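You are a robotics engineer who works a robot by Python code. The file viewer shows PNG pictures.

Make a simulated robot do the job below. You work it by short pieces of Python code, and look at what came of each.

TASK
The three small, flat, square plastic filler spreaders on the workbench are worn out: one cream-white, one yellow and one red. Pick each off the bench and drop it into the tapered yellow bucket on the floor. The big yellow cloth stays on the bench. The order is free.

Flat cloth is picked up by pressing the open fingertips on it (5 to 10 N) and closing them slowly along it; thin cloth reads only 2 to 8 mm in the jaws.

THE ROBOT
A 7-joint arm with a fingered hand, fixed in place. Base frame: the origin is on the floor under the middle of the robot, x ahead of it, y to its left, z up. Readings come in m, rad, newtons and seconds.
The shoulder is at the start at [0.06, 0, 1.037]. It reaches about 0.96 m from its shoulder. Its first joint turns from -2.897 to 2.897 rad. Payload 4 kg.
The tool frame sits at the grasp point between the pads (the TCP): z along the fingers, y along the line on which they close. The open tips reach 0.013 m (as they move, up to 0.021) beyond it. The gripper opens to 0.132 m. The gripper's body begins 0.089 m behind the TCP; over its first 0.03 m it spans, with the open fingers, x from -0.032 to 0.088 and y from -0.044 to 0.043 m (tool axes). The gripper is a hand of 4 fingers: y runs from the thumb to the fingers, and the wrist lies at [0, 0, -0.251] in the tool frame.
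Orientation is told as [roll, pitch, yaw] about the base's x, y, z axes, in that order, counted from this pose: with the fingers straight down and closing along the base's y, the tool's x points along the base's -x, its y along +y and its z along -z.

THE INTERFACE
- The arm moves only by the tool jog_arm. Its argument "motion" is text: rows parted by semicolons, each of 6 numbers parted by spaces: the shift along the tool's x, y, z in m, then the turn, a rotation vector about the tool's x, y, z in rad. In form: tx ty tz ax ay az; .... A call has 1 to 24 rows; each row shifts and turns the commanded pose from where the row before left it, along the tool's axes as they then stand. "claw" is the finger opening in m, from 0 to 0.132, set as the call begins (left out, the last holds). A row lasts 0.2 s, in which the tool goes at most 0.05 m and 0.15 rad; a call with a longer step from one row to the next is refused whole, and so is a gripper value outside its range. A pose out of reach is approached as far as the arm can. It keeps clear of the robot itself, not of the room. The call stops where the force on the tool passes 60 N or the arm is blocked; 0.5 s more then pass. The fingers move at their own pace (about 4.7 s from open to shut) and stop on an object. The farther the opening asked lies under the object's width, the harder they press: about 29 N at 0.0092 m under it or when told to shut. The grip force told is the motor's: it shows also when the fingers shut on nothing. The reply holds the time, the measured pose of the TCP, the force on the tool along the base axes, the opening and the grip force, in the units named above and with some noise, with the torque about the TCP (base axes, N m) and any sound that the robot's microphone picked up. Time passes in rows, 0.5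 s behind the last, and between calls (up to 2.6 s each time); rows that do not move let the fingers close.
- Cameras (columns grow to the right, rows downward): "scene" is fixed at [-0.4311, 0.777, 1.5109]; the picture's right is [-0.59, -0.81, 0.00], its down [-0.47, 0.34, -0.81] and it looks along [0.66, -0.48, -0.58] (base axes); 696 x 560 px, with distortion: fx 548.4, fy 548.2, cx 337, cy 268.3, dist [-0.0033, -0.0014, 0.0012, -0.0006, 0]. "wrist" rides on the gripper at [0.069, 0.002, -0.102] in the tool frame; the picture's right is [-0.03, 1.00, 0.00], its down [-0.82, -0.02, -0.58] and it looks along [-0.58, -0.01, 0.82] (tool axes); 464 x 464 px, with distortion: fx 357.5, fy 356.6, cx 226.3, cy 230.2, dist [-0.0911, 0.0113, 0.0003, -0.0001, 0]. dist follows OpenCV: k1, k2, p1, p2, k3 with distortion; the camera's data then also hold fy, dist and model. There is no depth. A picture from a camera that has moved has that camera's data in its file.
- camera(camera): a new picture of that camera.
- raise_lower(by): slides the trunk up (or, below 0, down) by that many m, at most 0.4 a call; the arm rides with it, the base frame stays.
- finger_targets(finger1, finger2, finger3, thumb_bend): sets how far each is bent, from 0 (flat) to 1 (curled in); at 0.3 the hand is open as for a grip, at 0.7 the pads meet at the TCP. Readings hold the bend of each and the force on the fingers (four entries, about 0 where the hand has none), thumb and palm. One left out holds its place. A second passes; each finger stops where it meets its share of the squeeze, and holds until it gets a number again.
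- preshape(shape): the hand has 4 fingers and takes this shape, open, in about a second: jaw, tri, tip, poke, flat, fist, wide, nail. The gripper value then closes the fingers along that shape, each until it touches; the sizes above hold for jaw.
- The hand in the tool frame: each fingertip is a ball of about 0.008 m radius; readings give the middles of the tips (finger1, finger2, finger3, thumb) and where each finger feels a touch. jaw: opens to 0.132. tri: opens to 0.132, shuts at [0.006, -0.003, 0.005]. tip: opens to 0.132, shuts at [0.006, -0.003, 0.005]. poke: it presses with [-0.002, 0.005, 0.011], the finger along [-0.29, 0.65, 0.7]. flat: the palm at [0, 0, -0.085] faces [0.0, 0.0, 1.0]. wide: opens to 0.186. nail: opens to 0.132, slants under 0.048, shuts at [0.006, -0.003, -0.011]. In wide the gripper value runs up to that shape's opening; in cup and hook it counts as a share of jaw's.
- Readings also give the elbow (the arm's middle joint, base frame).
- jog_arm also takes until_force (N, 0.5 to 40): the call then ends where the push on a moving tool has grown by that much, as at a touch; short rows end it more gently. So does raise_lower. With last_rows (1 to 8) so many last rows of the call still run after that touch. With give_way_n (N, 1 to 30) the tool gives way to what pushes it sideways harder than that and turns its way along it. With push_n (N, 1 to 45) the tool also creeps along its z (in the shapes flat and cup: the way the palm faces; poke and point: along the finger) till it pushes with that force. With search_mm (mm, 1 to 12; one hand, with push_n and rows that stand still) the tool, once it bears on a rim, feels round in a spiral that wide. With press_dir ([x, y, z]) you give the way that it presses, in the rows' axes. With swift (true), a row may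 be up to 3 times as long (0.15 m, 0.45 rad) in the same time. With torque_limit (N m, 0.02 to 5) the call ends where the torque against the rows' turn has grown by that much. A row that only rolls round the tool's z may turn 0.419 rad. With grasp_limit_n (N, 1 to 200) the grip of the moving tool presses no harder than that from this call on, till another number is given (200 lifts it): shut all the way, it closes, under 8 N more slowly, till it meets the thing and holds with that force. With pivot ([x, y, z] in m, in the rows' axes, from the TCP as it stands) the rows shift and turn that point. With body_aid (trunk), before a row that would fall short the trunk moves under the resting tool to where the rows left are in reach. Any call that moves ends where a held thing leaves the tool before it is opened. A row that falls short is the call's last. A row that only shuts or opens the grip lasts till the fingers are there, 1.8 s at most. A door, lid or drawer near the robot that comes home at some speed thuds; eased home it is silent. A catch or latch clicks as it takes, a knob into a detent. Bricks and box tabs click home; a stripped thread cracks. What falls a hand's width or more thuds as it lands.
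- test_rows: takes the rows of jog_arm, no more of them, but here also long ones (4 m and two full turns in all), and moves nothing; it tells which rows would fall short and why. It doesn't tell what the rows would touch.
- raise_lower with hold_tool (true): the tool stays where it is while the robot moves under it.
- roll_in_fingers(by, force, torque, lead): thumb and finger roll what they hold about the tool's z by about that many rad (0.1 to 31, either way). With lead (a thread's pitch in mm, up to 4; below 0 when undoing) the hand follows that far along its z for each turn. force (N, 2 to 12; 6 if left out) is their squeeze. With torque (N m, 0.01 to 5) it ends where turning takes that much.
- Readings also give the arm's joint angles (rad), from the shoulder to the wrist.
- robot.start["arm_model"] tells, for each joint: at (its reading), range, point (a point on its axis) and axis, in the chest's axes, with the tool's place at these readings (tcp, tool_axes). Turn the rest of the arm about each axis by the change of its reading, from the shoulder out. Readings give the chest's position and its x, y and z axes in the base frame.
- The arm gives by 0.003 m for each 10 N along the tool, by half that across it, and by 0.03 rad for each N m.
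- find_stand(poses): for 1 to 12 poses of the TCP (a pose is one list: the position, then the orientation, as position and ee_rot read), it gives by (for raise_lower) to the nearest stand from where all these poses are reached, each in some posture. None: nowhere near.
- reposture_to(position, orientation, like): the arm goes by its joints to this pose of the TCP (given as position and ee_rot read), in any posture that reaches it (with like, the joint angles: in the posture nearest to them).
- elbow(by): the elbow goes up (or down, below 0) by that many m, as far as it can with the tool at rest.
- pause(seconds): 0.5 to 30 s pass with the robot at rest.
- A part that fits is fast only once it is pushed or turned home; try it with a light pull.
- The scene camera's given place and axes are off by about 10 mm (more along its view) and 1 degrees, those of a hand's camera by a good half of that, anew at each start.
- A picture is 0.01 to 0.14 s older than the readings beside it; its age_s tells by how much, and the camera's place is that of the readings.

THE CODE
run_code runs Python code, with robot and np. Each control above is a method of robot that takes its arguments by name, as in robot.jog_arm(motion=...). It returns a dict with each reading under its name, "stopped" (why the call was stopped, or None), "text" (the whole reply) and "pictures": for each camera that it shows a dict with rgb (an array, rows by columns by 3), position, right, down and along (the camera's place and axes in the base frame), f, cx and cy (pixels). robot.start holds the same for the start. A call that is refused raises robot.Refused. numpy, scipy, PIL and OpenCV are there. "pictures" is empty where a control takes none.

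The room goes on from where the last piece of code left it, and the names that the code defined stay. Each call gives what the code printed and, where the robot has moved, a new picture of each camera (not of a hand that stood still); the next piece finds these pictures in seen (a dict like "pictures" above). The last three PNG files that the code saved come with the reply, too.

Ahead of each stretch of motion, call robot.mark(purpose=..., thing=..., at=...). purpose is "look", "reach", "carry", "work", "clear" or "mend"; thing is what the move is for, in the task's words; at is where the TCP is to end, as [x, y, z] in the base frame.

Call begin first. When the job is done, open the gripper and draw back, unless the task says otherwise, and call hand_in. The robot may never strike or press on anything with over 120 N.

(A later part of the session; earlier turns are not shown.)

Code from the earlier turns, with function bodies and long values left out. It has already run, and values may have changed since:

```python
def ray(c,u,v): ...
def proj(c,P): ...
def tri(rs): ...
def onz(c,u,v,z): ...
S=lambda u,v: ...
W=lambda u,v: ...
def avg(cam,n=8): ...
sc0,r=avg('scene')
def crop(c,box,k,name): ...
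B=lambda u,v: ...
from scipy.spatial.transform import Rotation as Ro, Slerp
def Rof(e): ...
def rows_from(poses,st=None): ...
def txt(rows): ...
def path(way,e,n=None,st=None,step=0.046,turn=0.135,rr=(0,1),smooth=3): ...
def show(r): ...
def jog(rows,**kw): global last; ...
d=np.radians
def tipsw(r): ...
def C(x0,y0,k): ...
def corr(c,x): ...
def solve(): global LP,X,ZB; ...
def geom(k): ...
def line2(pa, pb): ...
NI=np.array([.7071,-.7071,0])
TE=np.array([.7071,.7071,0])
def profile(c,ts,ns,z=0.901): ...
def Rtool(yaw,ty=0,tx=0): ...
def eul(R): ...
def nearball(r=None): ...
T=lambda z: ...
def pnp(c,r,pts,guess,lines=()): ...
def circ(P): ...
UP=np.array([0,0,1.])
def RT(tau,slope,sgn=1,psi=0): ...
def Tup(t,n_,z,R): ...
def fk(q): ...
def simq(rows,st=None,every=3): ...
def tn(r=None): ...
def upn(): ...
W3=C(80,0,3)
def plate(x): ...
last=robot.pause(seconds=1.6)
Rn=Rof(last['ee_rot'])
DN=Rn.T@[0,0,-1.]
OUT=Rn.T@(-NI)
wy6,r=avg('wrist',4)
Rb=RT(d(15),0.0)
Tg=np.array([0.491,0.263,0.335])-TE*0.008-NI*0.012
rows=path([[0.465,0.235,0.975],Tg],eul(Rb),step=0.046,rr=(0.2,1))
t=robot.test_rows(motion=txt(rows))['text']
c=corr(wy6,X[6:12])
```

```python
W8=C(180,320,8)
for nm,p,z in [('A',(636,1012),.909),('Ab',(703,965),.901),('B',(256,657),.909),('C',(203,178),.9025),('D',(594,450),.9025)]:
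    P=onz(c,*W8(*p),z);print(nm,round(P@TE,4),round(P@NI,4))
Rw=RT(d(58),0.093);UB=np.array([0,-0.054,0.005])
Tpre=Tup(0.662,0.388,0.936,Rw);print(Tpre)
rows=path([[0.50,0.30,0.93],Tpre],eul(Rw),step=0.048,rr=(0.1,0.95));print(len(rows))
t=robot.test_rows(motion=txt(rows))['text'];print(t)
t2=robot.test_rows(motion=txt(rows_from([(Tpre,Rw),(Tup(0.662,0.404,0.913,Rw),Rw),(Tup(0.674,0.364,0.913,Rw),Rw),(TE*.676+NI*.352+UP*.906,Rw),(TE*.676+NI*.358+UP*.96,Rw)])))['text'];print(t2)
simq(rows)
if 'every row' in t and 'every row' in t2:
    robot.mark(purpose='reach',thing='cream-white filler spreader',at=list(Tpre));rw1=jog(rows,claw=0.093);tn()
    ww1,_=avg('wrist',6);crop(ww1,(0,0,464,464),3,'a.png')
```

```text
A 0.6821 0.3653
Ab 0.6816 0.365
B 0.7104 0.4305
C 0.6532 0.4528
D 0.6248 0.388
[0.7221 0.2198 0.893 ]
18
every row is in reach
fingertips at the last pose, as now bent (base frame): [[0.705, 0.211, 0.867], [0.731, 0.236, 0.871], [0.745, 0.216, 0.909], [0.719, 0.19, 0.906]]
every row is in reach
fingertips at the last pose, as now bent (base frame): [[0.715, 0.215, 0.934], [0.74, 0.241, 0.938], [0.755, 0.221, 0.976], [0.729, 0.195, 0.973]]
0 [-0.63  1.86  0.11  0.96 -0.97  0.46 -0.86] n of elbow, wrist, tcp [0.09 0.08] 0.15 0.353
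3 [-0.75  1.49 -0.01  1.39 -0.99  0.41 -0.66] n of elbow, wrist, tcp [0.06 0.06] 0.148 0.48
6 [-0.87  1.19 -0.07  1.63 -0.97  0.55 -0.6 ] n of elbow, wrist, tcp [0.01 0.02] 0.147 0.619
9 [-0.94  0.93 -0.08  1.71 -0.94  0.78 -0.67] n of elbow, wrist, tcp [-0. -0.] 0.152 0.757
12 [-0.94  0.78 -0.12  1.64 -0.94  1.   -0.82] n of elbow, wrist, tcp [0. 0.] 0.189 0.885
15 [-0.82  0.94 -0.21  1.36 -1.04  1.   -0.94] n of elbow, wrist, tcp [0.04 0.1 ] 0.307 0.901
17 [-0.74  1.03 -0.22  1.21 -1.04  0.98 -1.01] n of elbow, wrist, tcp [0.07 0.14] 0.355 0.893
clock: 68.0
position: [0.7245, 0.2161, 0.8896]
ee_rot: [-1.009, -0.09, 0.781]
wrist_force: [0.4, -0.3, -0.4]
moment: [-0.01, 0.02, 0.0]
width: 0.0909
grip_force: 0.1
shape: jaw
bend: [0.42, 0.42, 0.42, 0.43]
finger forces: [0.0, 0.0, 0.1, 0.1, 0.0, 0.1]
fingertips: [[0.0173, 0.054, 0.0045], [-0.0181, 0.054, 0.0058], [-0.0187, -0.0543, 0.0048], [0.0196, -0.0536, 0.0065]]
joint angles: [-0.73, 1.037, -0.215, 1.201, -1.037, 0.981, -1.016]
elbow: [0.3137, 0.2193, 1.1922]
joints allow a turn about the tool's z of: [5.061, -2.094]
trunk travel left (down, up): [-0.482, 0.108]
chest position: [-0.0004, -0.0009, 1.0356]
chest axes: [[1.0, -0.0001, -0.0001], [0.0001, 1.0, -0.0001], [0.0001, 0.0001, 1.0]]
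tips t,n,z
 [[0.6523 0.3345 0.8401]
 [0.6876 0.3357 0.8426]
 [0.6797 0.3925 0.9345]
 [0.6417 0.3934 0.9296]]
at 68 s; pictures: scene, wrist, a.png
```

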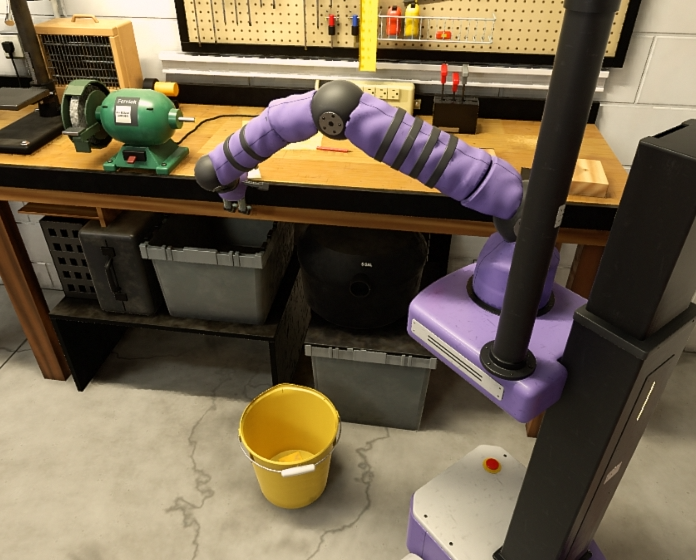

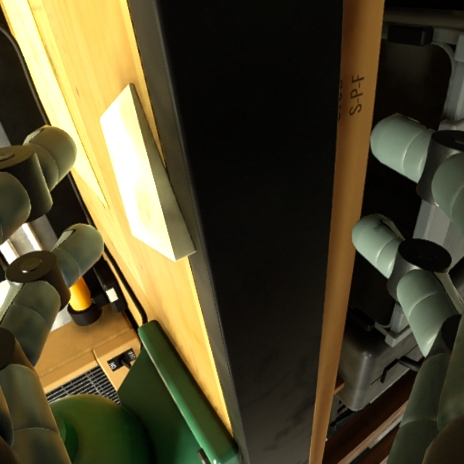

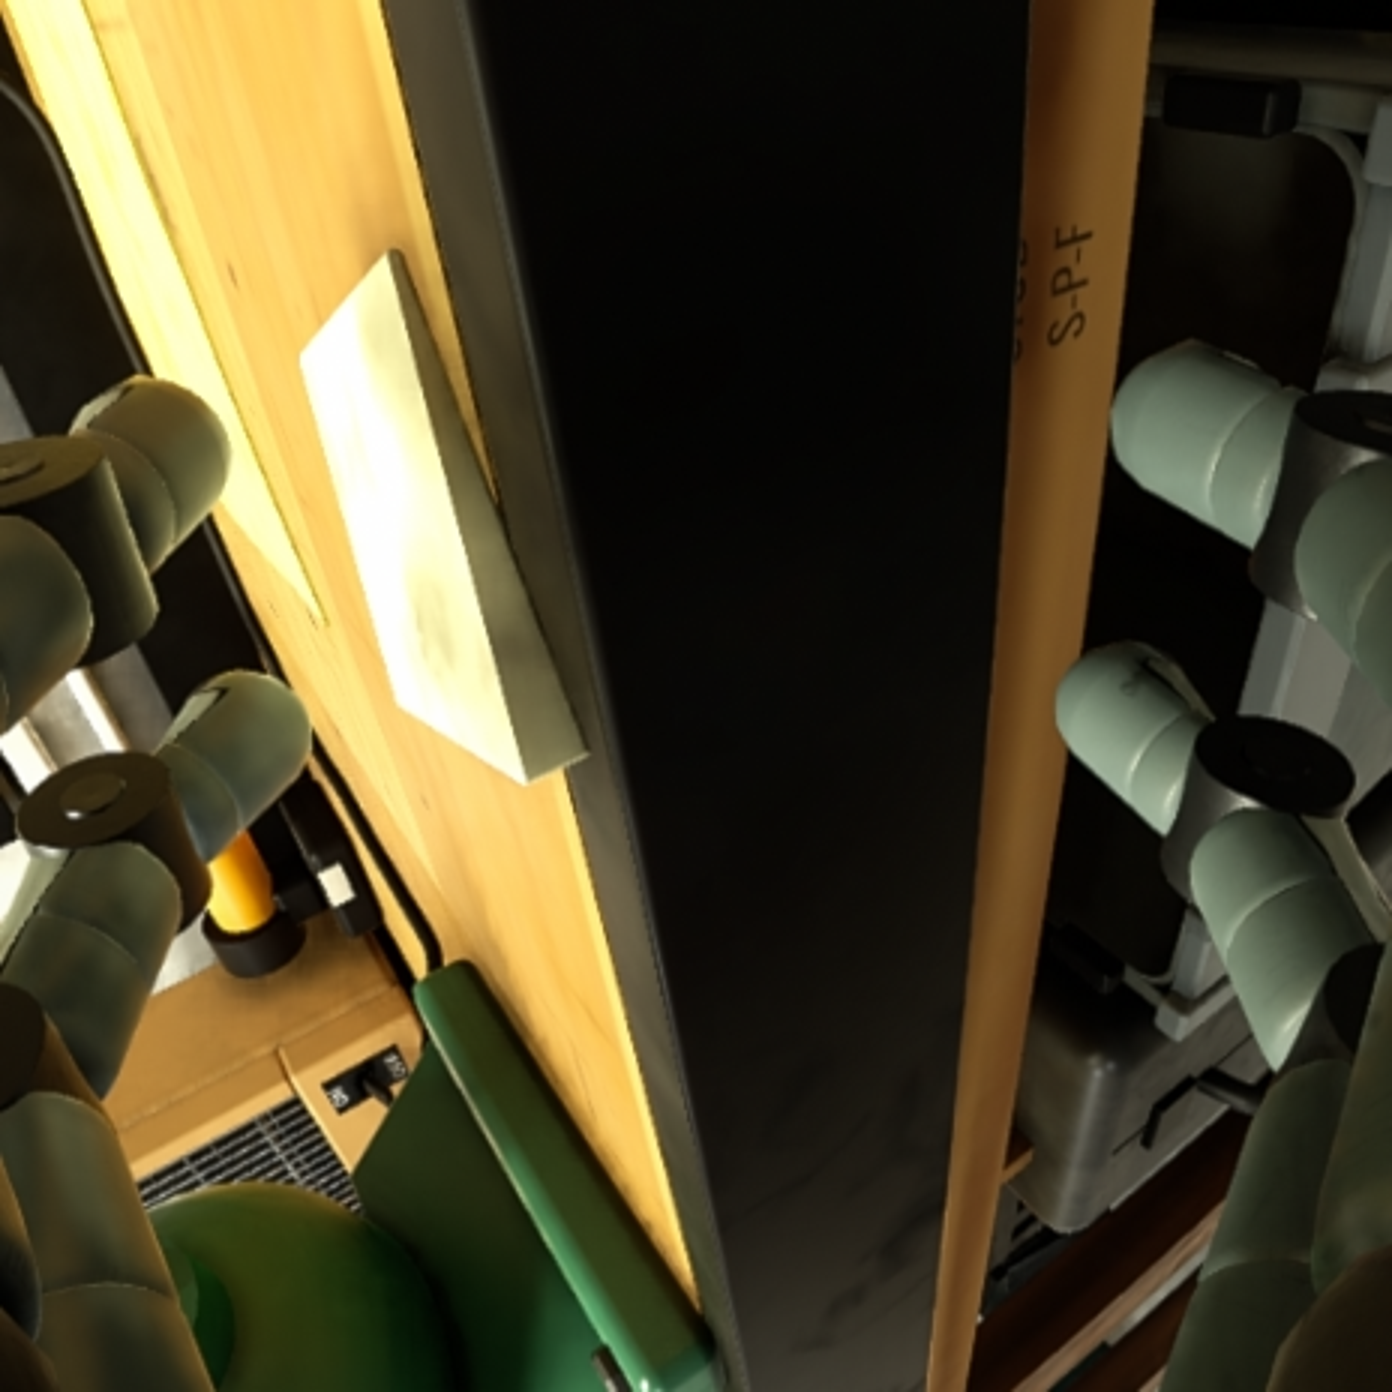

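```python
x=pnp(ww1,rw1,{'B':W(526,786),'Bb':W(590,754),'A':W(396,701),'C':W(387,250),'D':W(299,356)},np.r_[TE*.696+NI*.399+UP*.901,0,0,d(-113)]);plate(x)
if abs(x[:3]@NI-0.399)<0.004 and abs(x[:3]@TE-0.696)<0.005:
    t0=x[:3]@TE-0.034
    robot.mark(purpose='reach',thing='cream-white filler spreader',at=list(Tup(t0,0.403,0.913,Rw)))
    DN=Rw.T@[0,0,-1.]
    rows=path([Tup(t0,0.403,0.919,Rw)],eul(Rw),n=3)+[np.r_[DN*0.002,0,0,0]]*6
    rw2=jog(rows,until_force=3.5);tn()
    ww2,_=avg('wrist',4);crop(ww2,(0,0,300,400),3,'a.png')
```

```text
res [ 0.5 -0.6 -0.7  0.5  0.3  0.3  0.1  0.  -0.2 -0.3] origin [0.774  0.2096 0.9003] n 0.39909033118368664 rpy [   0.5    0.7 -112.2]
tips in plate frame [[ 15.6 -76.8 -59.4]
 [-16.5 -61.9 -57.4]
 [ 11.6 -11.9  34.4]
 [ 47.1 -25.9  30.1]]
A 0.709 0.4313 0.9086
B 0.6819 0.3668 0.908
C 0.6271 0.3899 0.9013
D 0.6542 0.4544 0.9018
com 0.6734 0.4084 0.903
clock: 70.7
position: [0.7311, 0.2086, 0.868]
ee_rot: [-1.016, -0.102, 0.786]
wrist_force: [-0.4, -1.2, 3.1]
moment: [-0.12, -0.08, 0.0]
width: 0.094
grip_force: 0.0
shape: jaw
bend: [0.42, 0.42, 0.41, 0.42]
finger forces: [0.0, 0.0, 1.7, 0.0, 1.7, 0.0]
fingertips: [[0.0173, 0.054, 0.0045], [-0.0181, 0.054, 0.0058], [-0.0179, -0.0547, 0.005], [0.017, -0.0553, 0.0048]]
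touch: [-, -, [-0.0175, -0.0494, 0.0089], [0.0178, -0.0491, 0.0081]]
joint angles: [-0.726, 1.077, -0.232, 1.204, -1.063, 0.937, -0.965]
elbow: [0.3224, 0.2199, 1.1796]
joints allow a turn about the tool's z of: [5.061, -2.094]
trunk travel left (down, up): [-0.481, 0.109]
chest position: [-0.0005, -0.001, 1.0356]
chest axes: [[1.0, -0.0002, 0.0], [0.0002, 1.0, 0.0], [0.0, 0.0, 1.0]]
stopped in row 9: the force on the tool changed by as much as was asked; the commanded pose now lies on the row's line, as far along as the tool got
tips t,n,z
 [[0.6522 0.3448 0.8182]
 [0.6874 0.3459 0.8211]
 [0.6778 0.4025 0.9135]
 [0.643  0.4027 0.9105]]
at 71 s; pictures: scene, wrist, a.png
```

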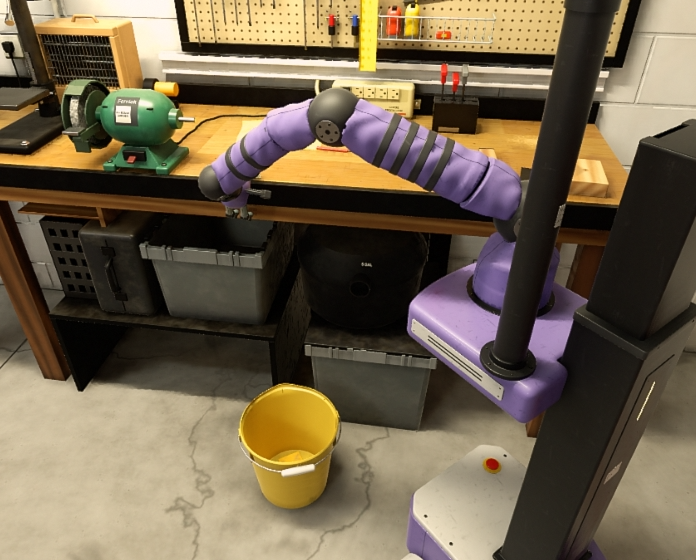

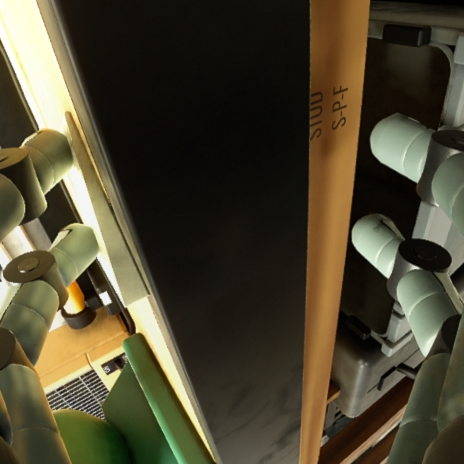

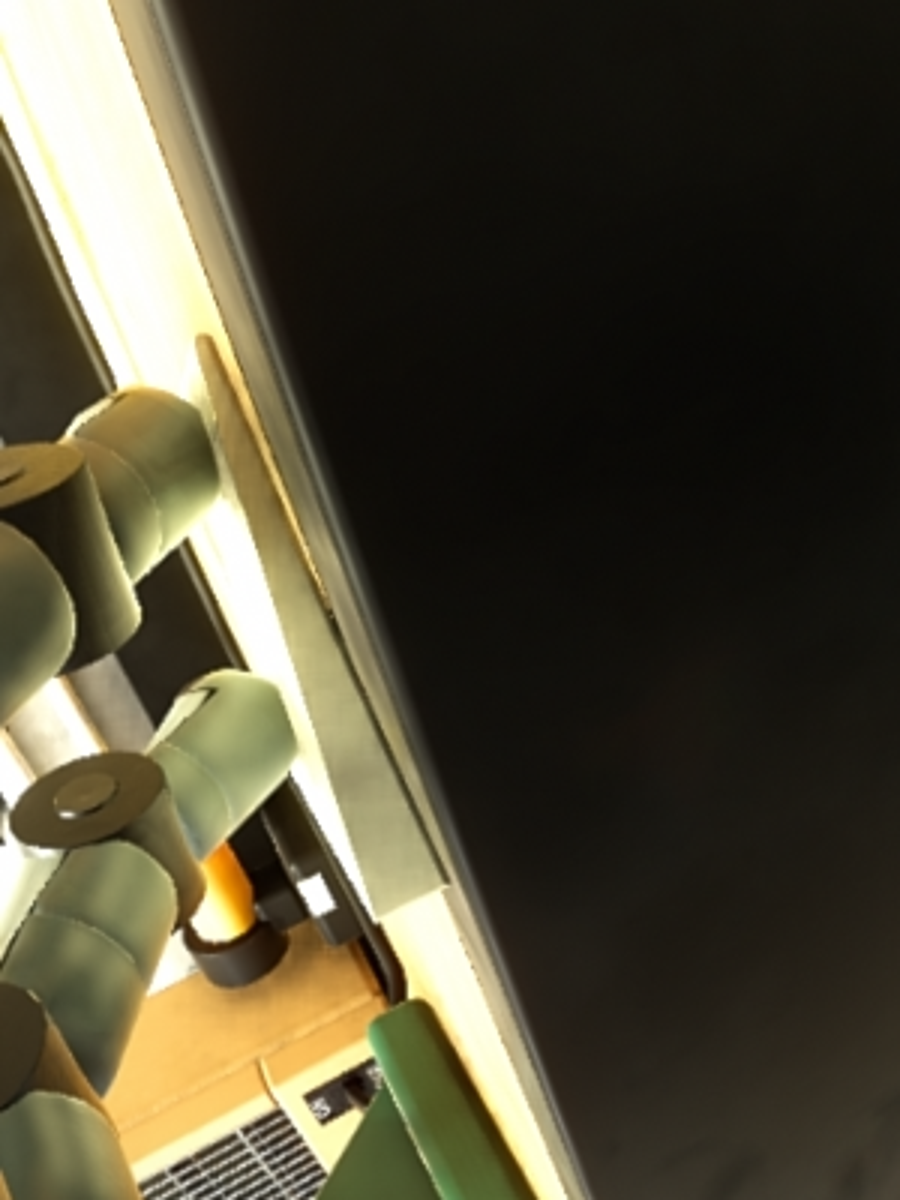

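```python
Tg=np.array(last['position'])-NI*0.0365+TE*0.012
DN=Rof(last['ee_rot']).T@[0,0,-1.]
robot.mark(purpose='work',thing='cream-white filler spreader',at=list(Tg))
rw3=jog(path([Tg],last['ee_rot'],n=8),push_n=3.5,press_dir=[float(v) for v in DN]);tn()
ww3,_=avg('wrist',4);crop(ww3,(0,0,300,400),3,'a.png');s3,_=avg('scene',4);crop(s3,(190,145,290,230),8,'b.png')
```

```text
clock: 72.6
position: [0.7141, 0.2418, 0.8675]
ee_rot: [-1.016, -0.104, 0.786]
wrist_force: [0.3, -0.9, 3.7]
moment: [-0.07, -0.09, -0.04]
width: 0.0928
grip_force: 0.1
shape: jaw
bend: [0.42, 0.42, 0.42, 0.42]
finger forces: [0.1, 0.1, 1.9, 0.0, 2.0, 0.0]
fingertips: [[0.0173, 0.054, 0.0045], [-0.0181, 0.054, 0.0058], [-0.0179, -0.0547, 0.005], [0.0173, -0.0537, 0.0051]]
touch: [-, -, [-0.018, -0.0491, 0.0077], [0.0183, -0.0491, 0.0083]]
joint angles: [-0.771, 1.091, -0.215, 1.168, -1.037, 1.0, -0.965]
elbow: [0.3089, 0.2329, 1.1731]
joints allow a turn about the tool's z of: [4.887, -2.094]
trunk travel left (down, up): [-0.481, 0.109]
chest position: [-0.0006, -0.0009, 1.0356]
chest axes: [[1.0, -0.0001, 0.0001], [0.0001, 1.0, -0.0001], [-0.0001, 0.0001, 1.0]]
tips t,n,z
 [[0.6637 0.3094 0.8177]
 [0.699  0.3104 0.8207]
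 [0.6892 0.367  0.913 ]
 [0.6543 0.3666 0.9084]]
at 73 s; pictures: scene, wrist, a.png, b.png
```

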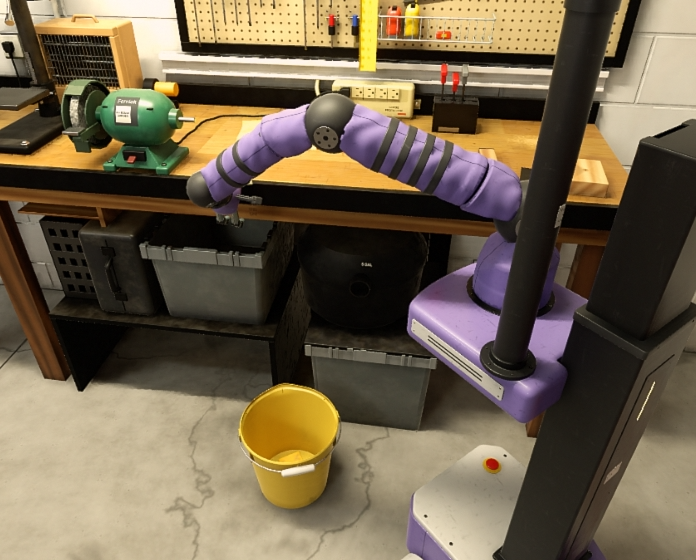

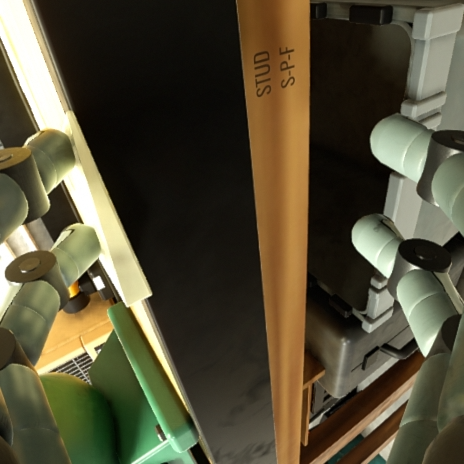

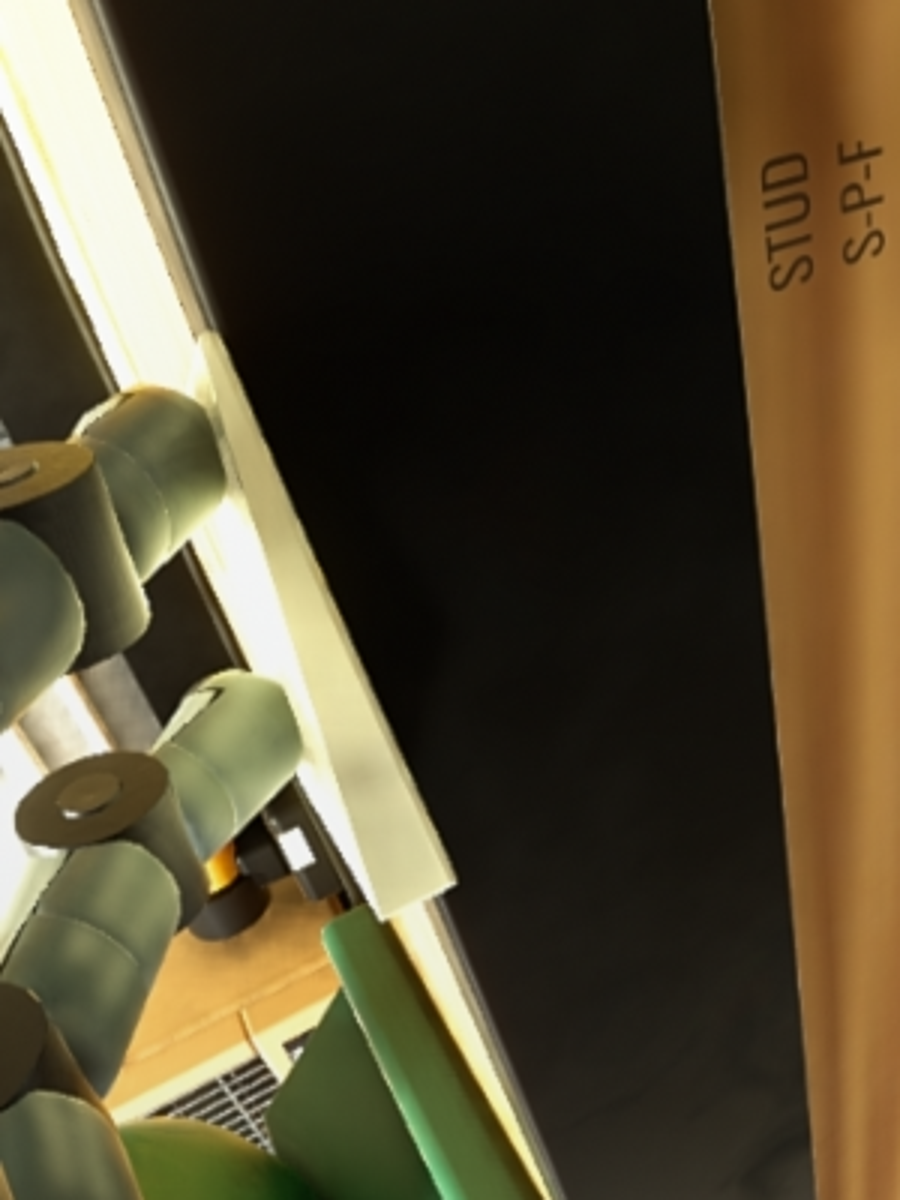

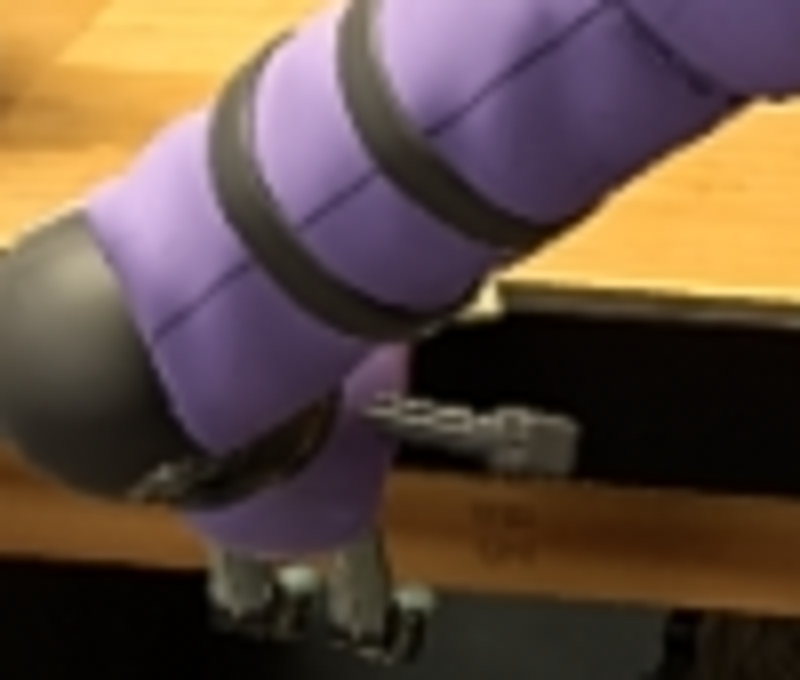

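```python
Rw2=RT(d(58),0.045);MB=np.array([0,0,0.005])
Tg=TE*0.675+NI*0.3545+UP*0.9025-Rw2@MB
robot.mark(purpose='reach',thing='cream-white filler spreader',at=list(Tg))
p0=np.array(last['position']);sl=Slerp([0,1],Ro.from_matrix([Rof(last['ee_rot']),Rw2]))
poses=[(p0+UP*0.007,sl(0).as_matrix())]+[(p0+UP*0.007+(Tg-p0-UP*0.007)*f,sl(f).as_matrix()) for f in (0.15,0.3,0.45,0.6,0.73,0.85,0.94,1)]
rw4=jog(rows_from(poses),claw=0.032);tn()
ww4,_=avg('wrist',4);crop(ww4,(80,0,464,400),3,'a.png')
```

```text
clock: 74.9
position: [0.7253, 0.2282, 0.9043]
ee_rot: [-1.009, -0.045, 0.791]
wrist_force: [-0.3, -0.5, -0.4]
moment: [0.0, 0.04, 0.0]
width: 0.0321
grip_force: 0.1
shape: jaw
bend: [0.65, 0.64, 0.6, 0.6]
finger forces: [0.0, 0.1, 0.1, 0.0, 0.0, 0.0]
fingertips: [[0.0182, 0.018, 0.0028], [-0.0173, 0.0185, 0.0037], [-0.0185, -0.025, 0.0038], [0.0182, -0.0221, 0.0035]]
joint angles: [-0.73, 1.049, -0.188, 1.119, -1.007, 1.052, -1.121]
elbow: [0.3163, 0.2199, 1.1888]
joints allow a turn about the tool's z of: [5.061, -1.92]
trunk travel left (down, up): [-0.481, 0.109]
chest position: [-0.0003, -0.0008, 1.0356]
chest axes: [[1.0, -0.0001, -0.0002], [0.0001, 1.0, -0.0001], [0.0002, 0.0001, 1.0]]
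tips t,n,z
 [[0.6568 0.3444 0.8868]
 [0.6923 0.3447 0.8875]
 [0.6919 0.3679 0.9242]
 [0.6554 0.3663 0.9203]]
at 75 s; pictures: scene, wrist, a.png
```

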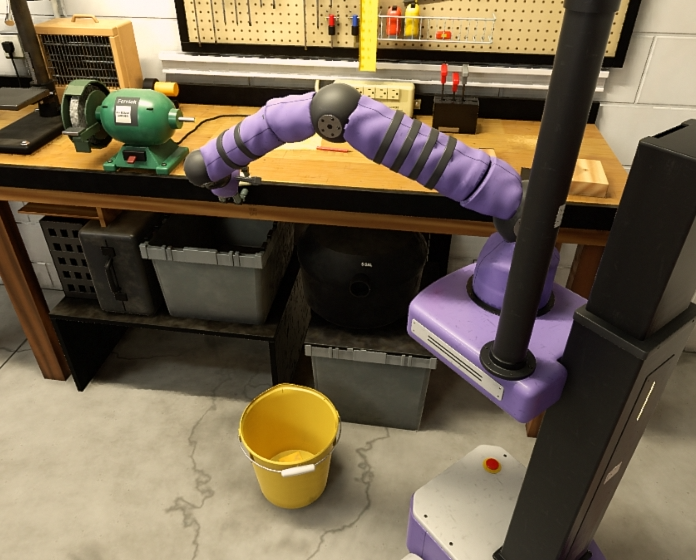

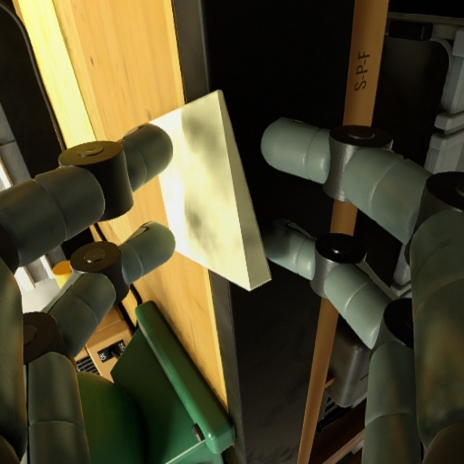

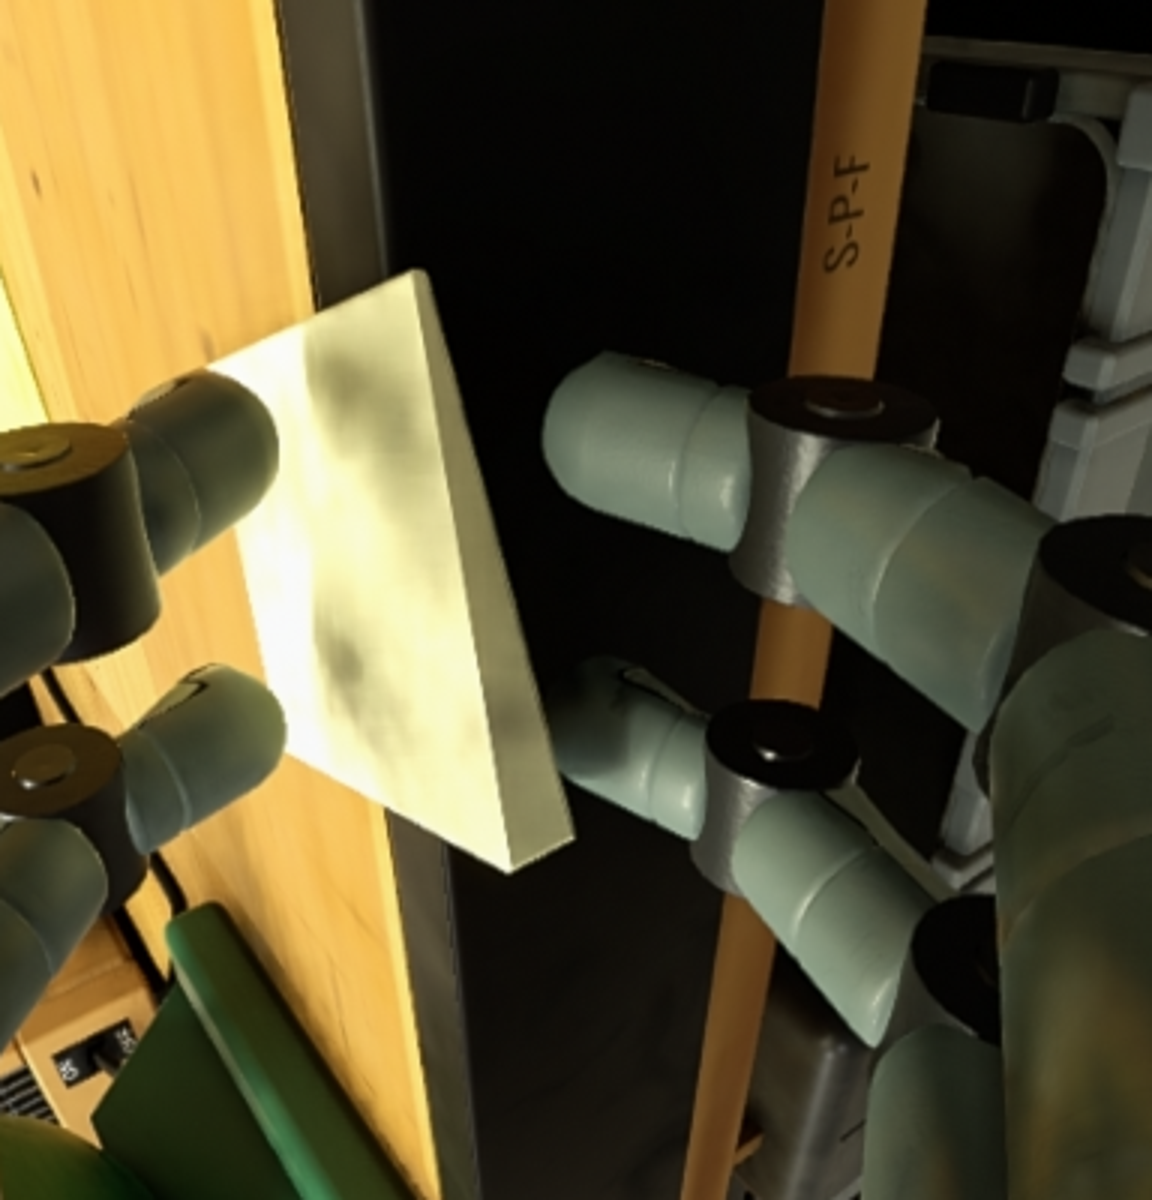

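```python
x=pnp(ww4,rw4,{'B':W3(509,875),'Bb':W3(576,838),'C':W3(412,268)},np.r_[TE*.707+NI*.363+UP*.901,0,0,d(-112)],[(('C','D'),W3(212,366)),(('A','B'),W3(290,754)),(('A','D'),W3(238,545)),(('A','D'),W3(262,670))]);plate(x)
Rm=Ro.from_rotvec(x[3:]).as_matrix()
L=np.array(last['position'])+np.array([[.018,.009,.005],[-.018,.010,.005],[-.018,-.013,.005],[.018,-.012,.005]])@Rof(last['ee_rot']).T
print(((L-x[:3])@Rm*1000).round(1),L@NI)
c=corr(ww4,X[6:12]);print(onz(c,*W3(372,100),x[2])@NI,onz(c,*W3(460,1000),x[2])@NI)
```

```text
res [ 0.9 -0.9 -0.9  1.  -0.  -0.  -0.3 -0.3  0.2 -0.5] origin [0.7555 0.2436 0.9018] n 0.3619232479013285 rpy [   0.3    1.2 -112.3]
tips in plate frame [[ 39.4 -35.4 -14.1]
 [  6.7 -21.5 -14.1]
 [ 15.3   0.1  22.7]
 [ 48.5 -15.5  19.6]]
A 0.7198 0.3942 0.91
B 0.6928 0.3297 0.9096
C 0.638 0.3526 0.9024
D 0.665 0.4172 0.9028
com 0.6843 0.3712 0.9043
[[ 41.9 -29.3  -7.6]
 [  8.4 -16.1  -7.6]
 [ 13.5  -5.   11.9]
 [ 46.5 -19.1  10.2]] [0.351  0.3503 0.3626 0.3622]
0.3581920688984396 0.3574863451995775
at 75 s; pictures: none, as the robot has not moved
```

```python
rw5=jog([[0]*6]*3,claw=0.0,grasp_limit_n=10);tn()
ww5,_=avg('wrist',4);crop(ww5,(80,0,464,400),3,'a.png')
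```

```text
clock: 77.1
position: [0.7262, 0.2307, 0.904]
ee_rot: [-1.012, -0.044, 0.789]
wrist_force: [0.8, 0.4, 2.6]
mean force: [0.14, -0.12, 0.85]
moment: [-0.16, -0.13, 0.03]
width: 0.0045
grip_force: 9.4
shape: jaw
bend: [0.7, 0.7, 0.67, 0.68]
finger forces: [7.8, 8.7, 8.9, 0.0, 10.3, 0.0]
fingertips: [[0.0183, 0.0067, 0.0047], [-0.0177, 0.0099, 0.0052], [-0.0171, -0.0125, 0.0054], [0.0179, -0.0098, 0.0051]]
touch: [[0.0174, 0.0027, 0.0019], [-0.0194, 0.0039, 0.0021], [-0.0212, -0.0096, 0.0101], [0.0182, -0.0053, 0.007]]
joint angles: [-0.731, 1.049, -0.192, 1.119, -1.011, 1.054, -1.119]
elbow: [0.3151, 0.2202, 1.1871]
joints allow a turn about the tool's z of: [5.061, -1.92]
trunk travel left (down, up): [-0.481, 0.109]
chest position: [-0.0004, -0.0009, 1.0356]
chest axes: [[1.0, -0.0002, -0.0001], [0.0002, 1.0, 0.0], [0.0001, 0.0, 1.0]]
tips t,n,z
 [[0.6587 0.3509 0.895 ]
 [0.6948 0.3495 0.8936]
 [0.6934 0.3615 0.9125]
 [0.6585 0.36   0.9088]]
at 77 s; pictures: scene, wrist, a.png
```

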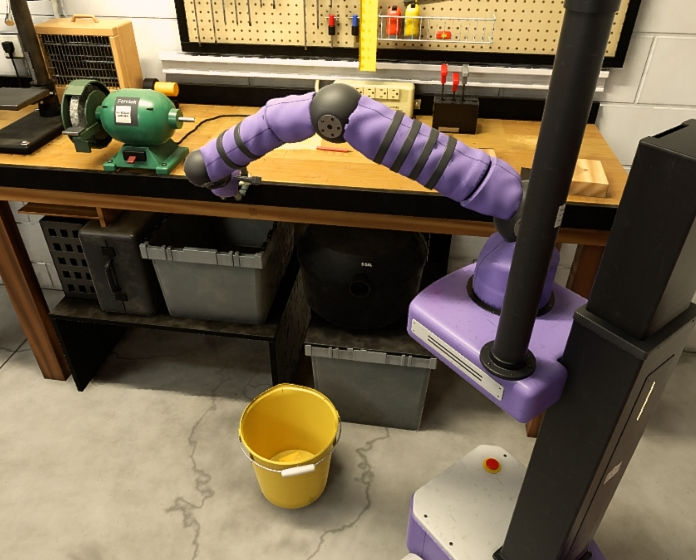

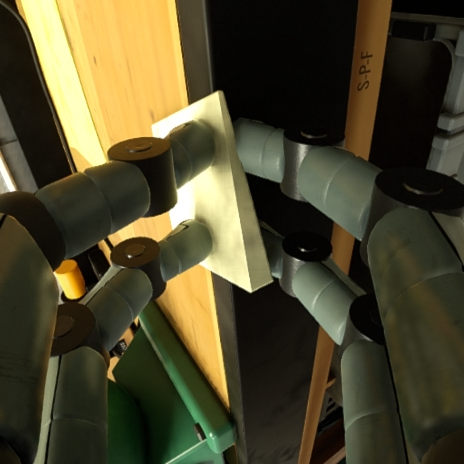

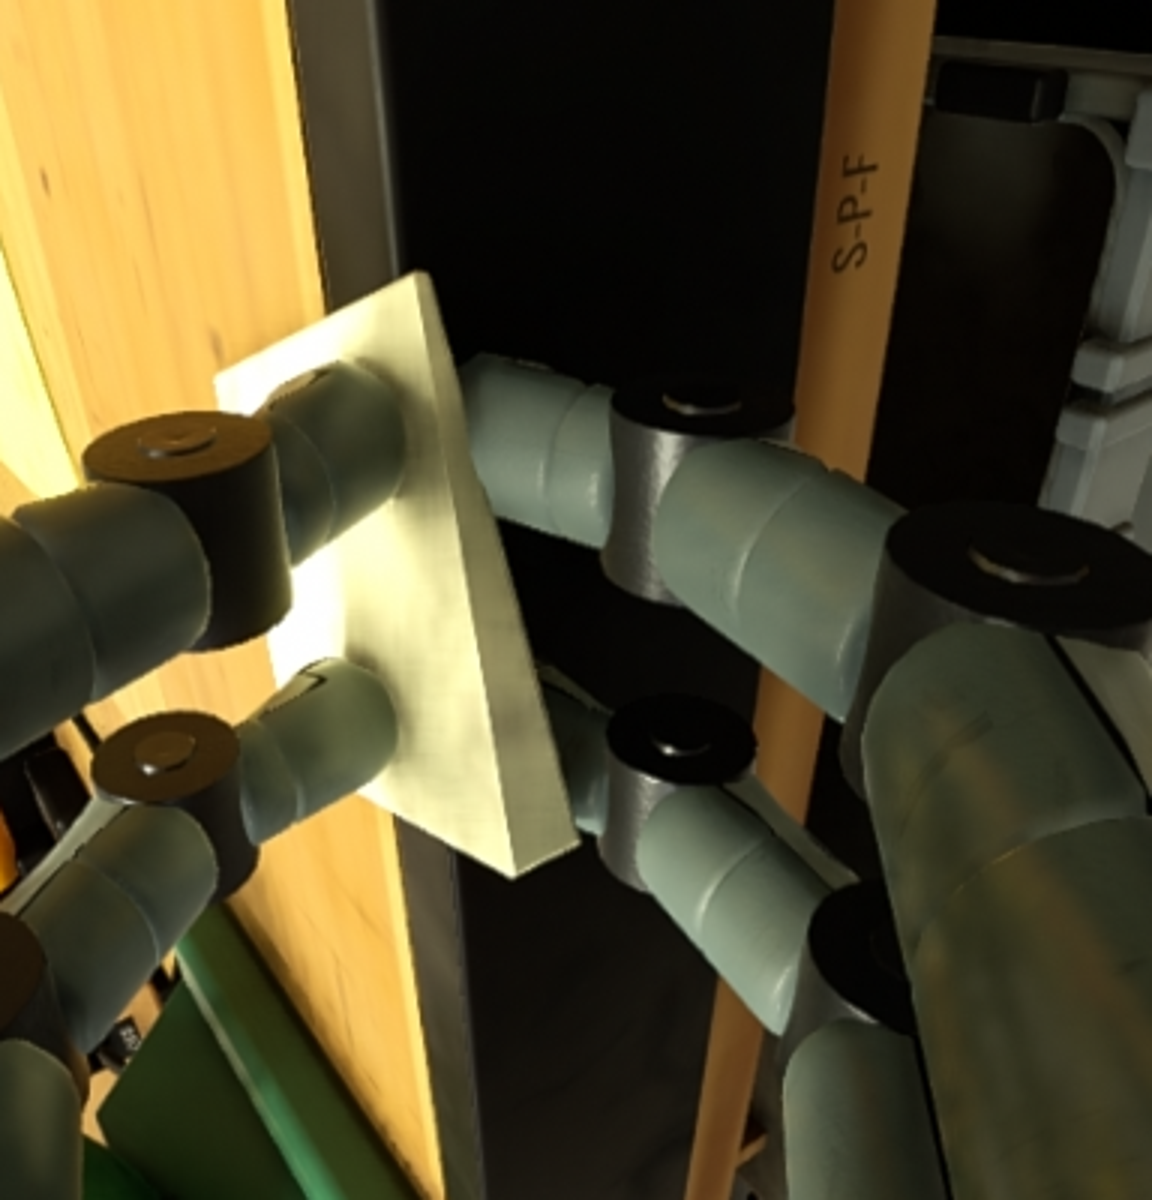

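```python
Rn=Rof(last['ee_rot']);DN=Rn.T@[0,0,-1.];OUT=Rn.T@(-NI)
robot.mark(purpose='carry',thing='cream-white filler spreader',at=list(np.array(last['position'])+UP*0.05+NI*0.004))
rows=[np.r_[-DN*a+OUT*b,0,0,0] for a,b in [(.003,0.0005),(.005,0),(.007,0),(.008,-.001),(.009,-.0015),(.009,-.0015),(.009,0)]]
rw6=jog(rows)
```

```text
clock: 78.9
position: [0.728, 0.2284, 0.9549]
ee_rot: [-1.006, -0.045, 0.789]
wrist_force: [-1.1, -0.5, -0.5]
moment: [0.0, 0.0, 0.0]
width: 0.0046
grip_force: 9.6
shape: jaw
bend: [0.71, 0.71, 0.67, 0.69]
finger forces: [7.6, 8.2, 7.9, 0.0, 8.0, 0.1]
fingertips: [[0.0176, 0.0062, 0.0026], [-0.0176, 0.0066, 0.0042], [-0.0171, -0.0125, 0.0054], [0.0185, -0.0093, 0.0055]]
touch: [[0.0182, 0.0004, 0.0031], [-0.0183, 0.0005, 0.0021], [-0.0185, -0.0074, 0.005], [0.019, -0.0044, 0.0055]]
joint angles: [-0.717, 0.976, -0.178, 1.101, -0.988, 1.094, -1.208]
elbow: [0.3114, 0.2116, 1.214]
joints allow a turn about the tool's z of: [5.061, -1.745]
trunk travel left (down, up): [-0.481, 0.109]
chest position: [-0.0003, -0.0009, 1.0356]
chest axes: [[1.0, -0.0001, -0.0002], [0.0001, 1.0, -0.0001], [0.0002, 0.0001, 1.0]]
at 79 s; pictures: scene, wrist
```

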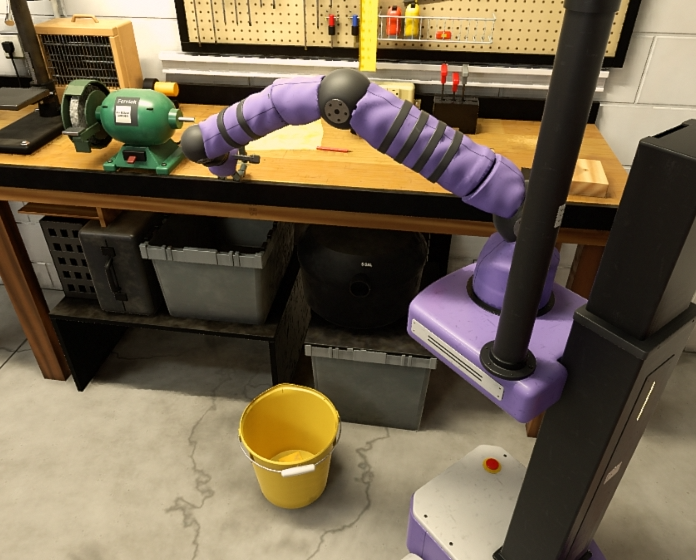

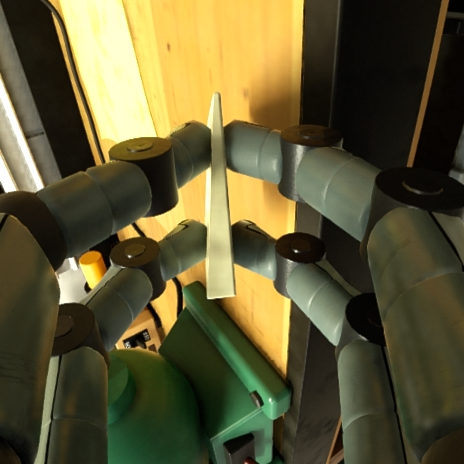

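```python
Tg=np.array([0.491,0.263,0.335])-TE*0.015-NI*0.012
rows=path([[0.51,0.31,0.985],Tg],eul(Rb),step=0.046,rr=(0.2,1));print(len(rows))
p=np.array(last['position']);R=Rof(last['ee_rot']);ok=True
for r in rows:
    p=p+R@r[:3];R=R@Ro.from_rotvec(r[3:]).as_matrix();tip=p+R@[0,0,0.07]
    if tip@NI>0.32 and tip[2]<0.912: ok=False
t=robot.test_rows(motion=txt(rows))['text'];print(t,ok)
if ok and 'every row' in t:
    robot.mark(purpose='carry',thing='cream-white filler spreader',at=list(Tg));jog(rows)
```

```text
20
every row is in reach
fingertips at the last pose, as now bent (base frame): [[0.454, 0.249, 0.33], [0.48, 0.275, 0.329], [0.493, 0.261, 0.333], [0.465, 0.239, 0.332]] True
clock: 83.5
position: [0.471, 0.2593, 0.3341]
ee_rot: [-0.267, 0.006, 0.778]
wrist_force: [-0.4, -1.3, -0.5]
moment: [-0.03, 0.02, -0.02]
width: 0.0048
grip_force: 10.1
shape: jaw
bend: [0.71, 0.71, 0.68, 0.68]
finger forces: [6.6, 8.3, 8.3, 0.0, 6.8, 0.0]
fingertips: [[0.0178, 0.0069, 0.0041], [-0.017, 0.0065, 0.0053], [-0.0169, -0.0115, 0.0054], [0.0183, -0.0091, 0.0045]]
touch: [[0.0184, 0.0007, 0.0029], [-0.0192, 0.0008, 0.0039], [-0.0197, -0.0059, 0.0049], [0.0182, -0.0033, 0.0054]]
joint angles: [-0.627, 1.911, 0.124, 0.913, -0.988, 0.459, -0.84]
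elbow: [0.3275, 0.2016, 0.8763]
joints allow a turn about the tool's z of: [4.363, -2.269]
trunk travel left (down, up): [-0.481, 0.109]
chest position: [-0.0003, -0.0009, 1.0356]
chest axes: [[1.0, -0.0001, -0.0002], [0.0001, 1.0, -0.0001], [0.0002, 0.0001, 1.0]]
at 84 s; pictures: scene, wrist
```

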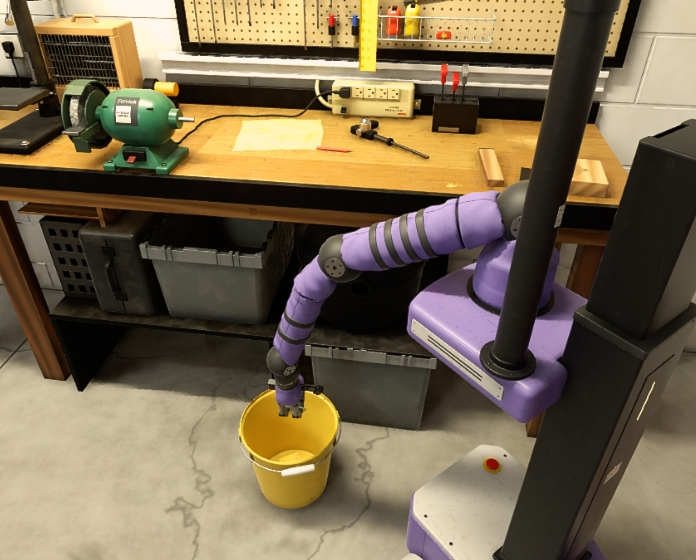

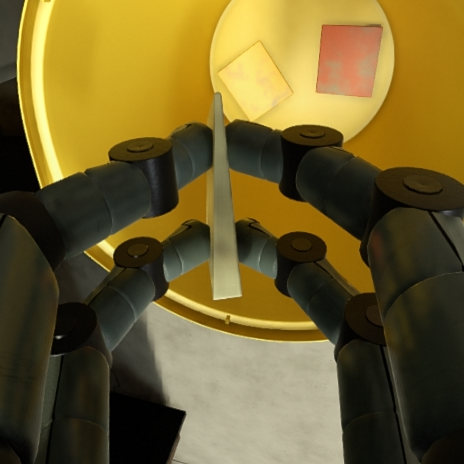

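```python
Tg=np.array(last['position'])+UP*0.30-TE*0.015
robot.mark(purpose='clear',thing='cream-white filler spreader',at=list(Tg))
jog([[0]*6]*5+path([Tg],last['ee_rot'],n=14),claw=0.132)
wf,_=avg('wrist',4);crop(wf,(140,0,464,240),3,'a.png')
sf,_=avg('scene',6);crop({'rgb':np.vstack([sc0['rgb'][60:230],sf['rgb'][60:230]])},(0,0,696,340),2,'b.png')
```

```text
clock: 89.8
position: [0.4602, 0.2464, 0.6342]
ee_rot: [-0.267, 0.005, 0.778]
wrist_force: [0.7, 0.4, 0.8]
moment: [0.02, 0.02, -0.03]
width: 0.1316
grip_force: 0.0
shape: jaw
bend: [0.3, 0.3, 0.29, 0.3]
finger forces: [0.1, 0.0, 0.1, 0.0, 0.0, 0.0]
fingertips: [[0.0183, 0.0744, 0.0052], [-0.0178, 0.0742, 0.0044], [-0.0175, -0.0742, 0.0055], [0.0183, -0.074, 0.0047]]
joint angles: [-0.635, 1.052, 0.072, 1.831, -0.976, 0.4, -0.747]
elbow: [0.3328, 0.2055, 1.1877]
joints allow a turn about the tool's z of: [5.585, -2.443]
trunk travel left (down, up): [-0.481, 0.109]
chest position: [-0.0003, -0.0009, 1.0356]
chest axes: [[1.0, -0.0001, -0.0003], [0.0001, 1.0, -0.0001], [0.0003, 0.0001, 1.0]]
heard: thud
at 90 s; pictures: scene, wrist, a.png, b.png
```

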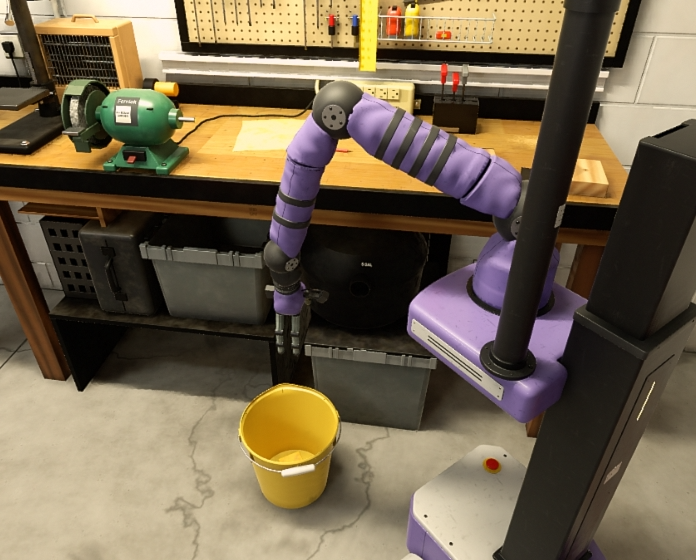

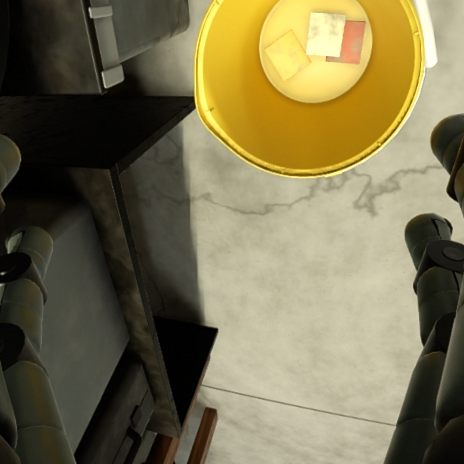

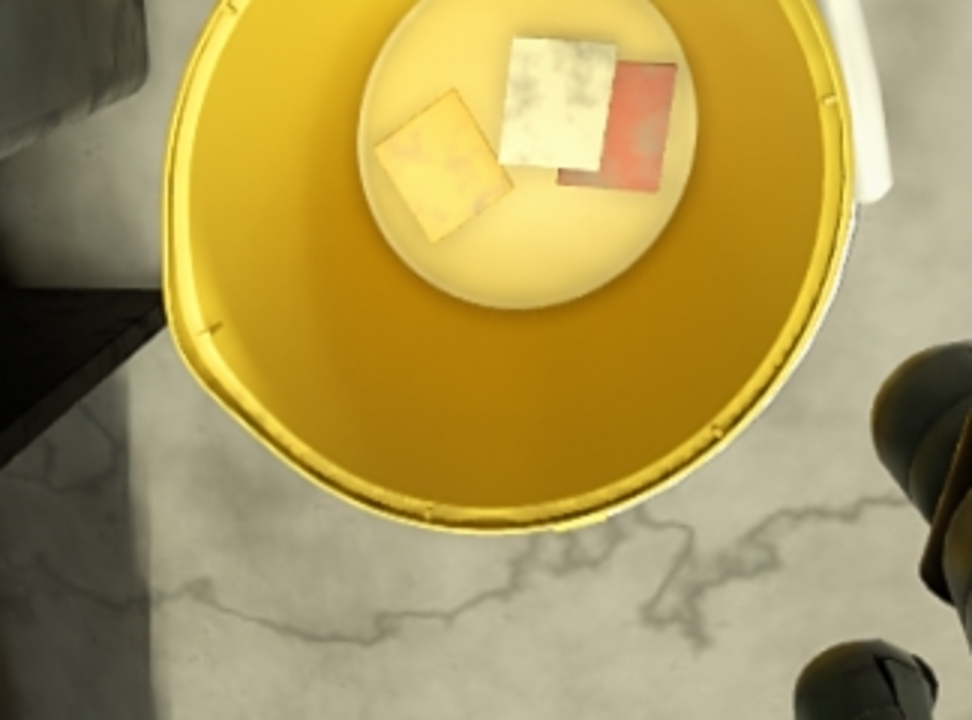

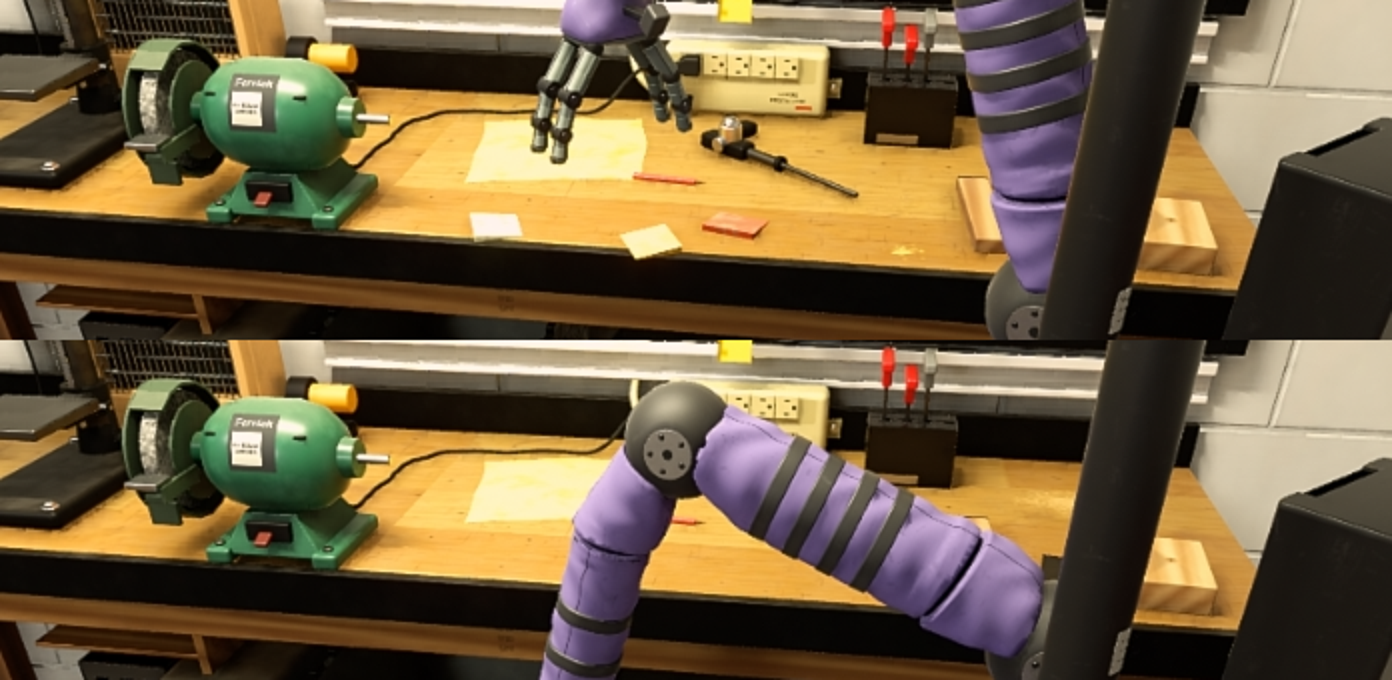

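Request:
hand_in()

```text
Handed in.
```

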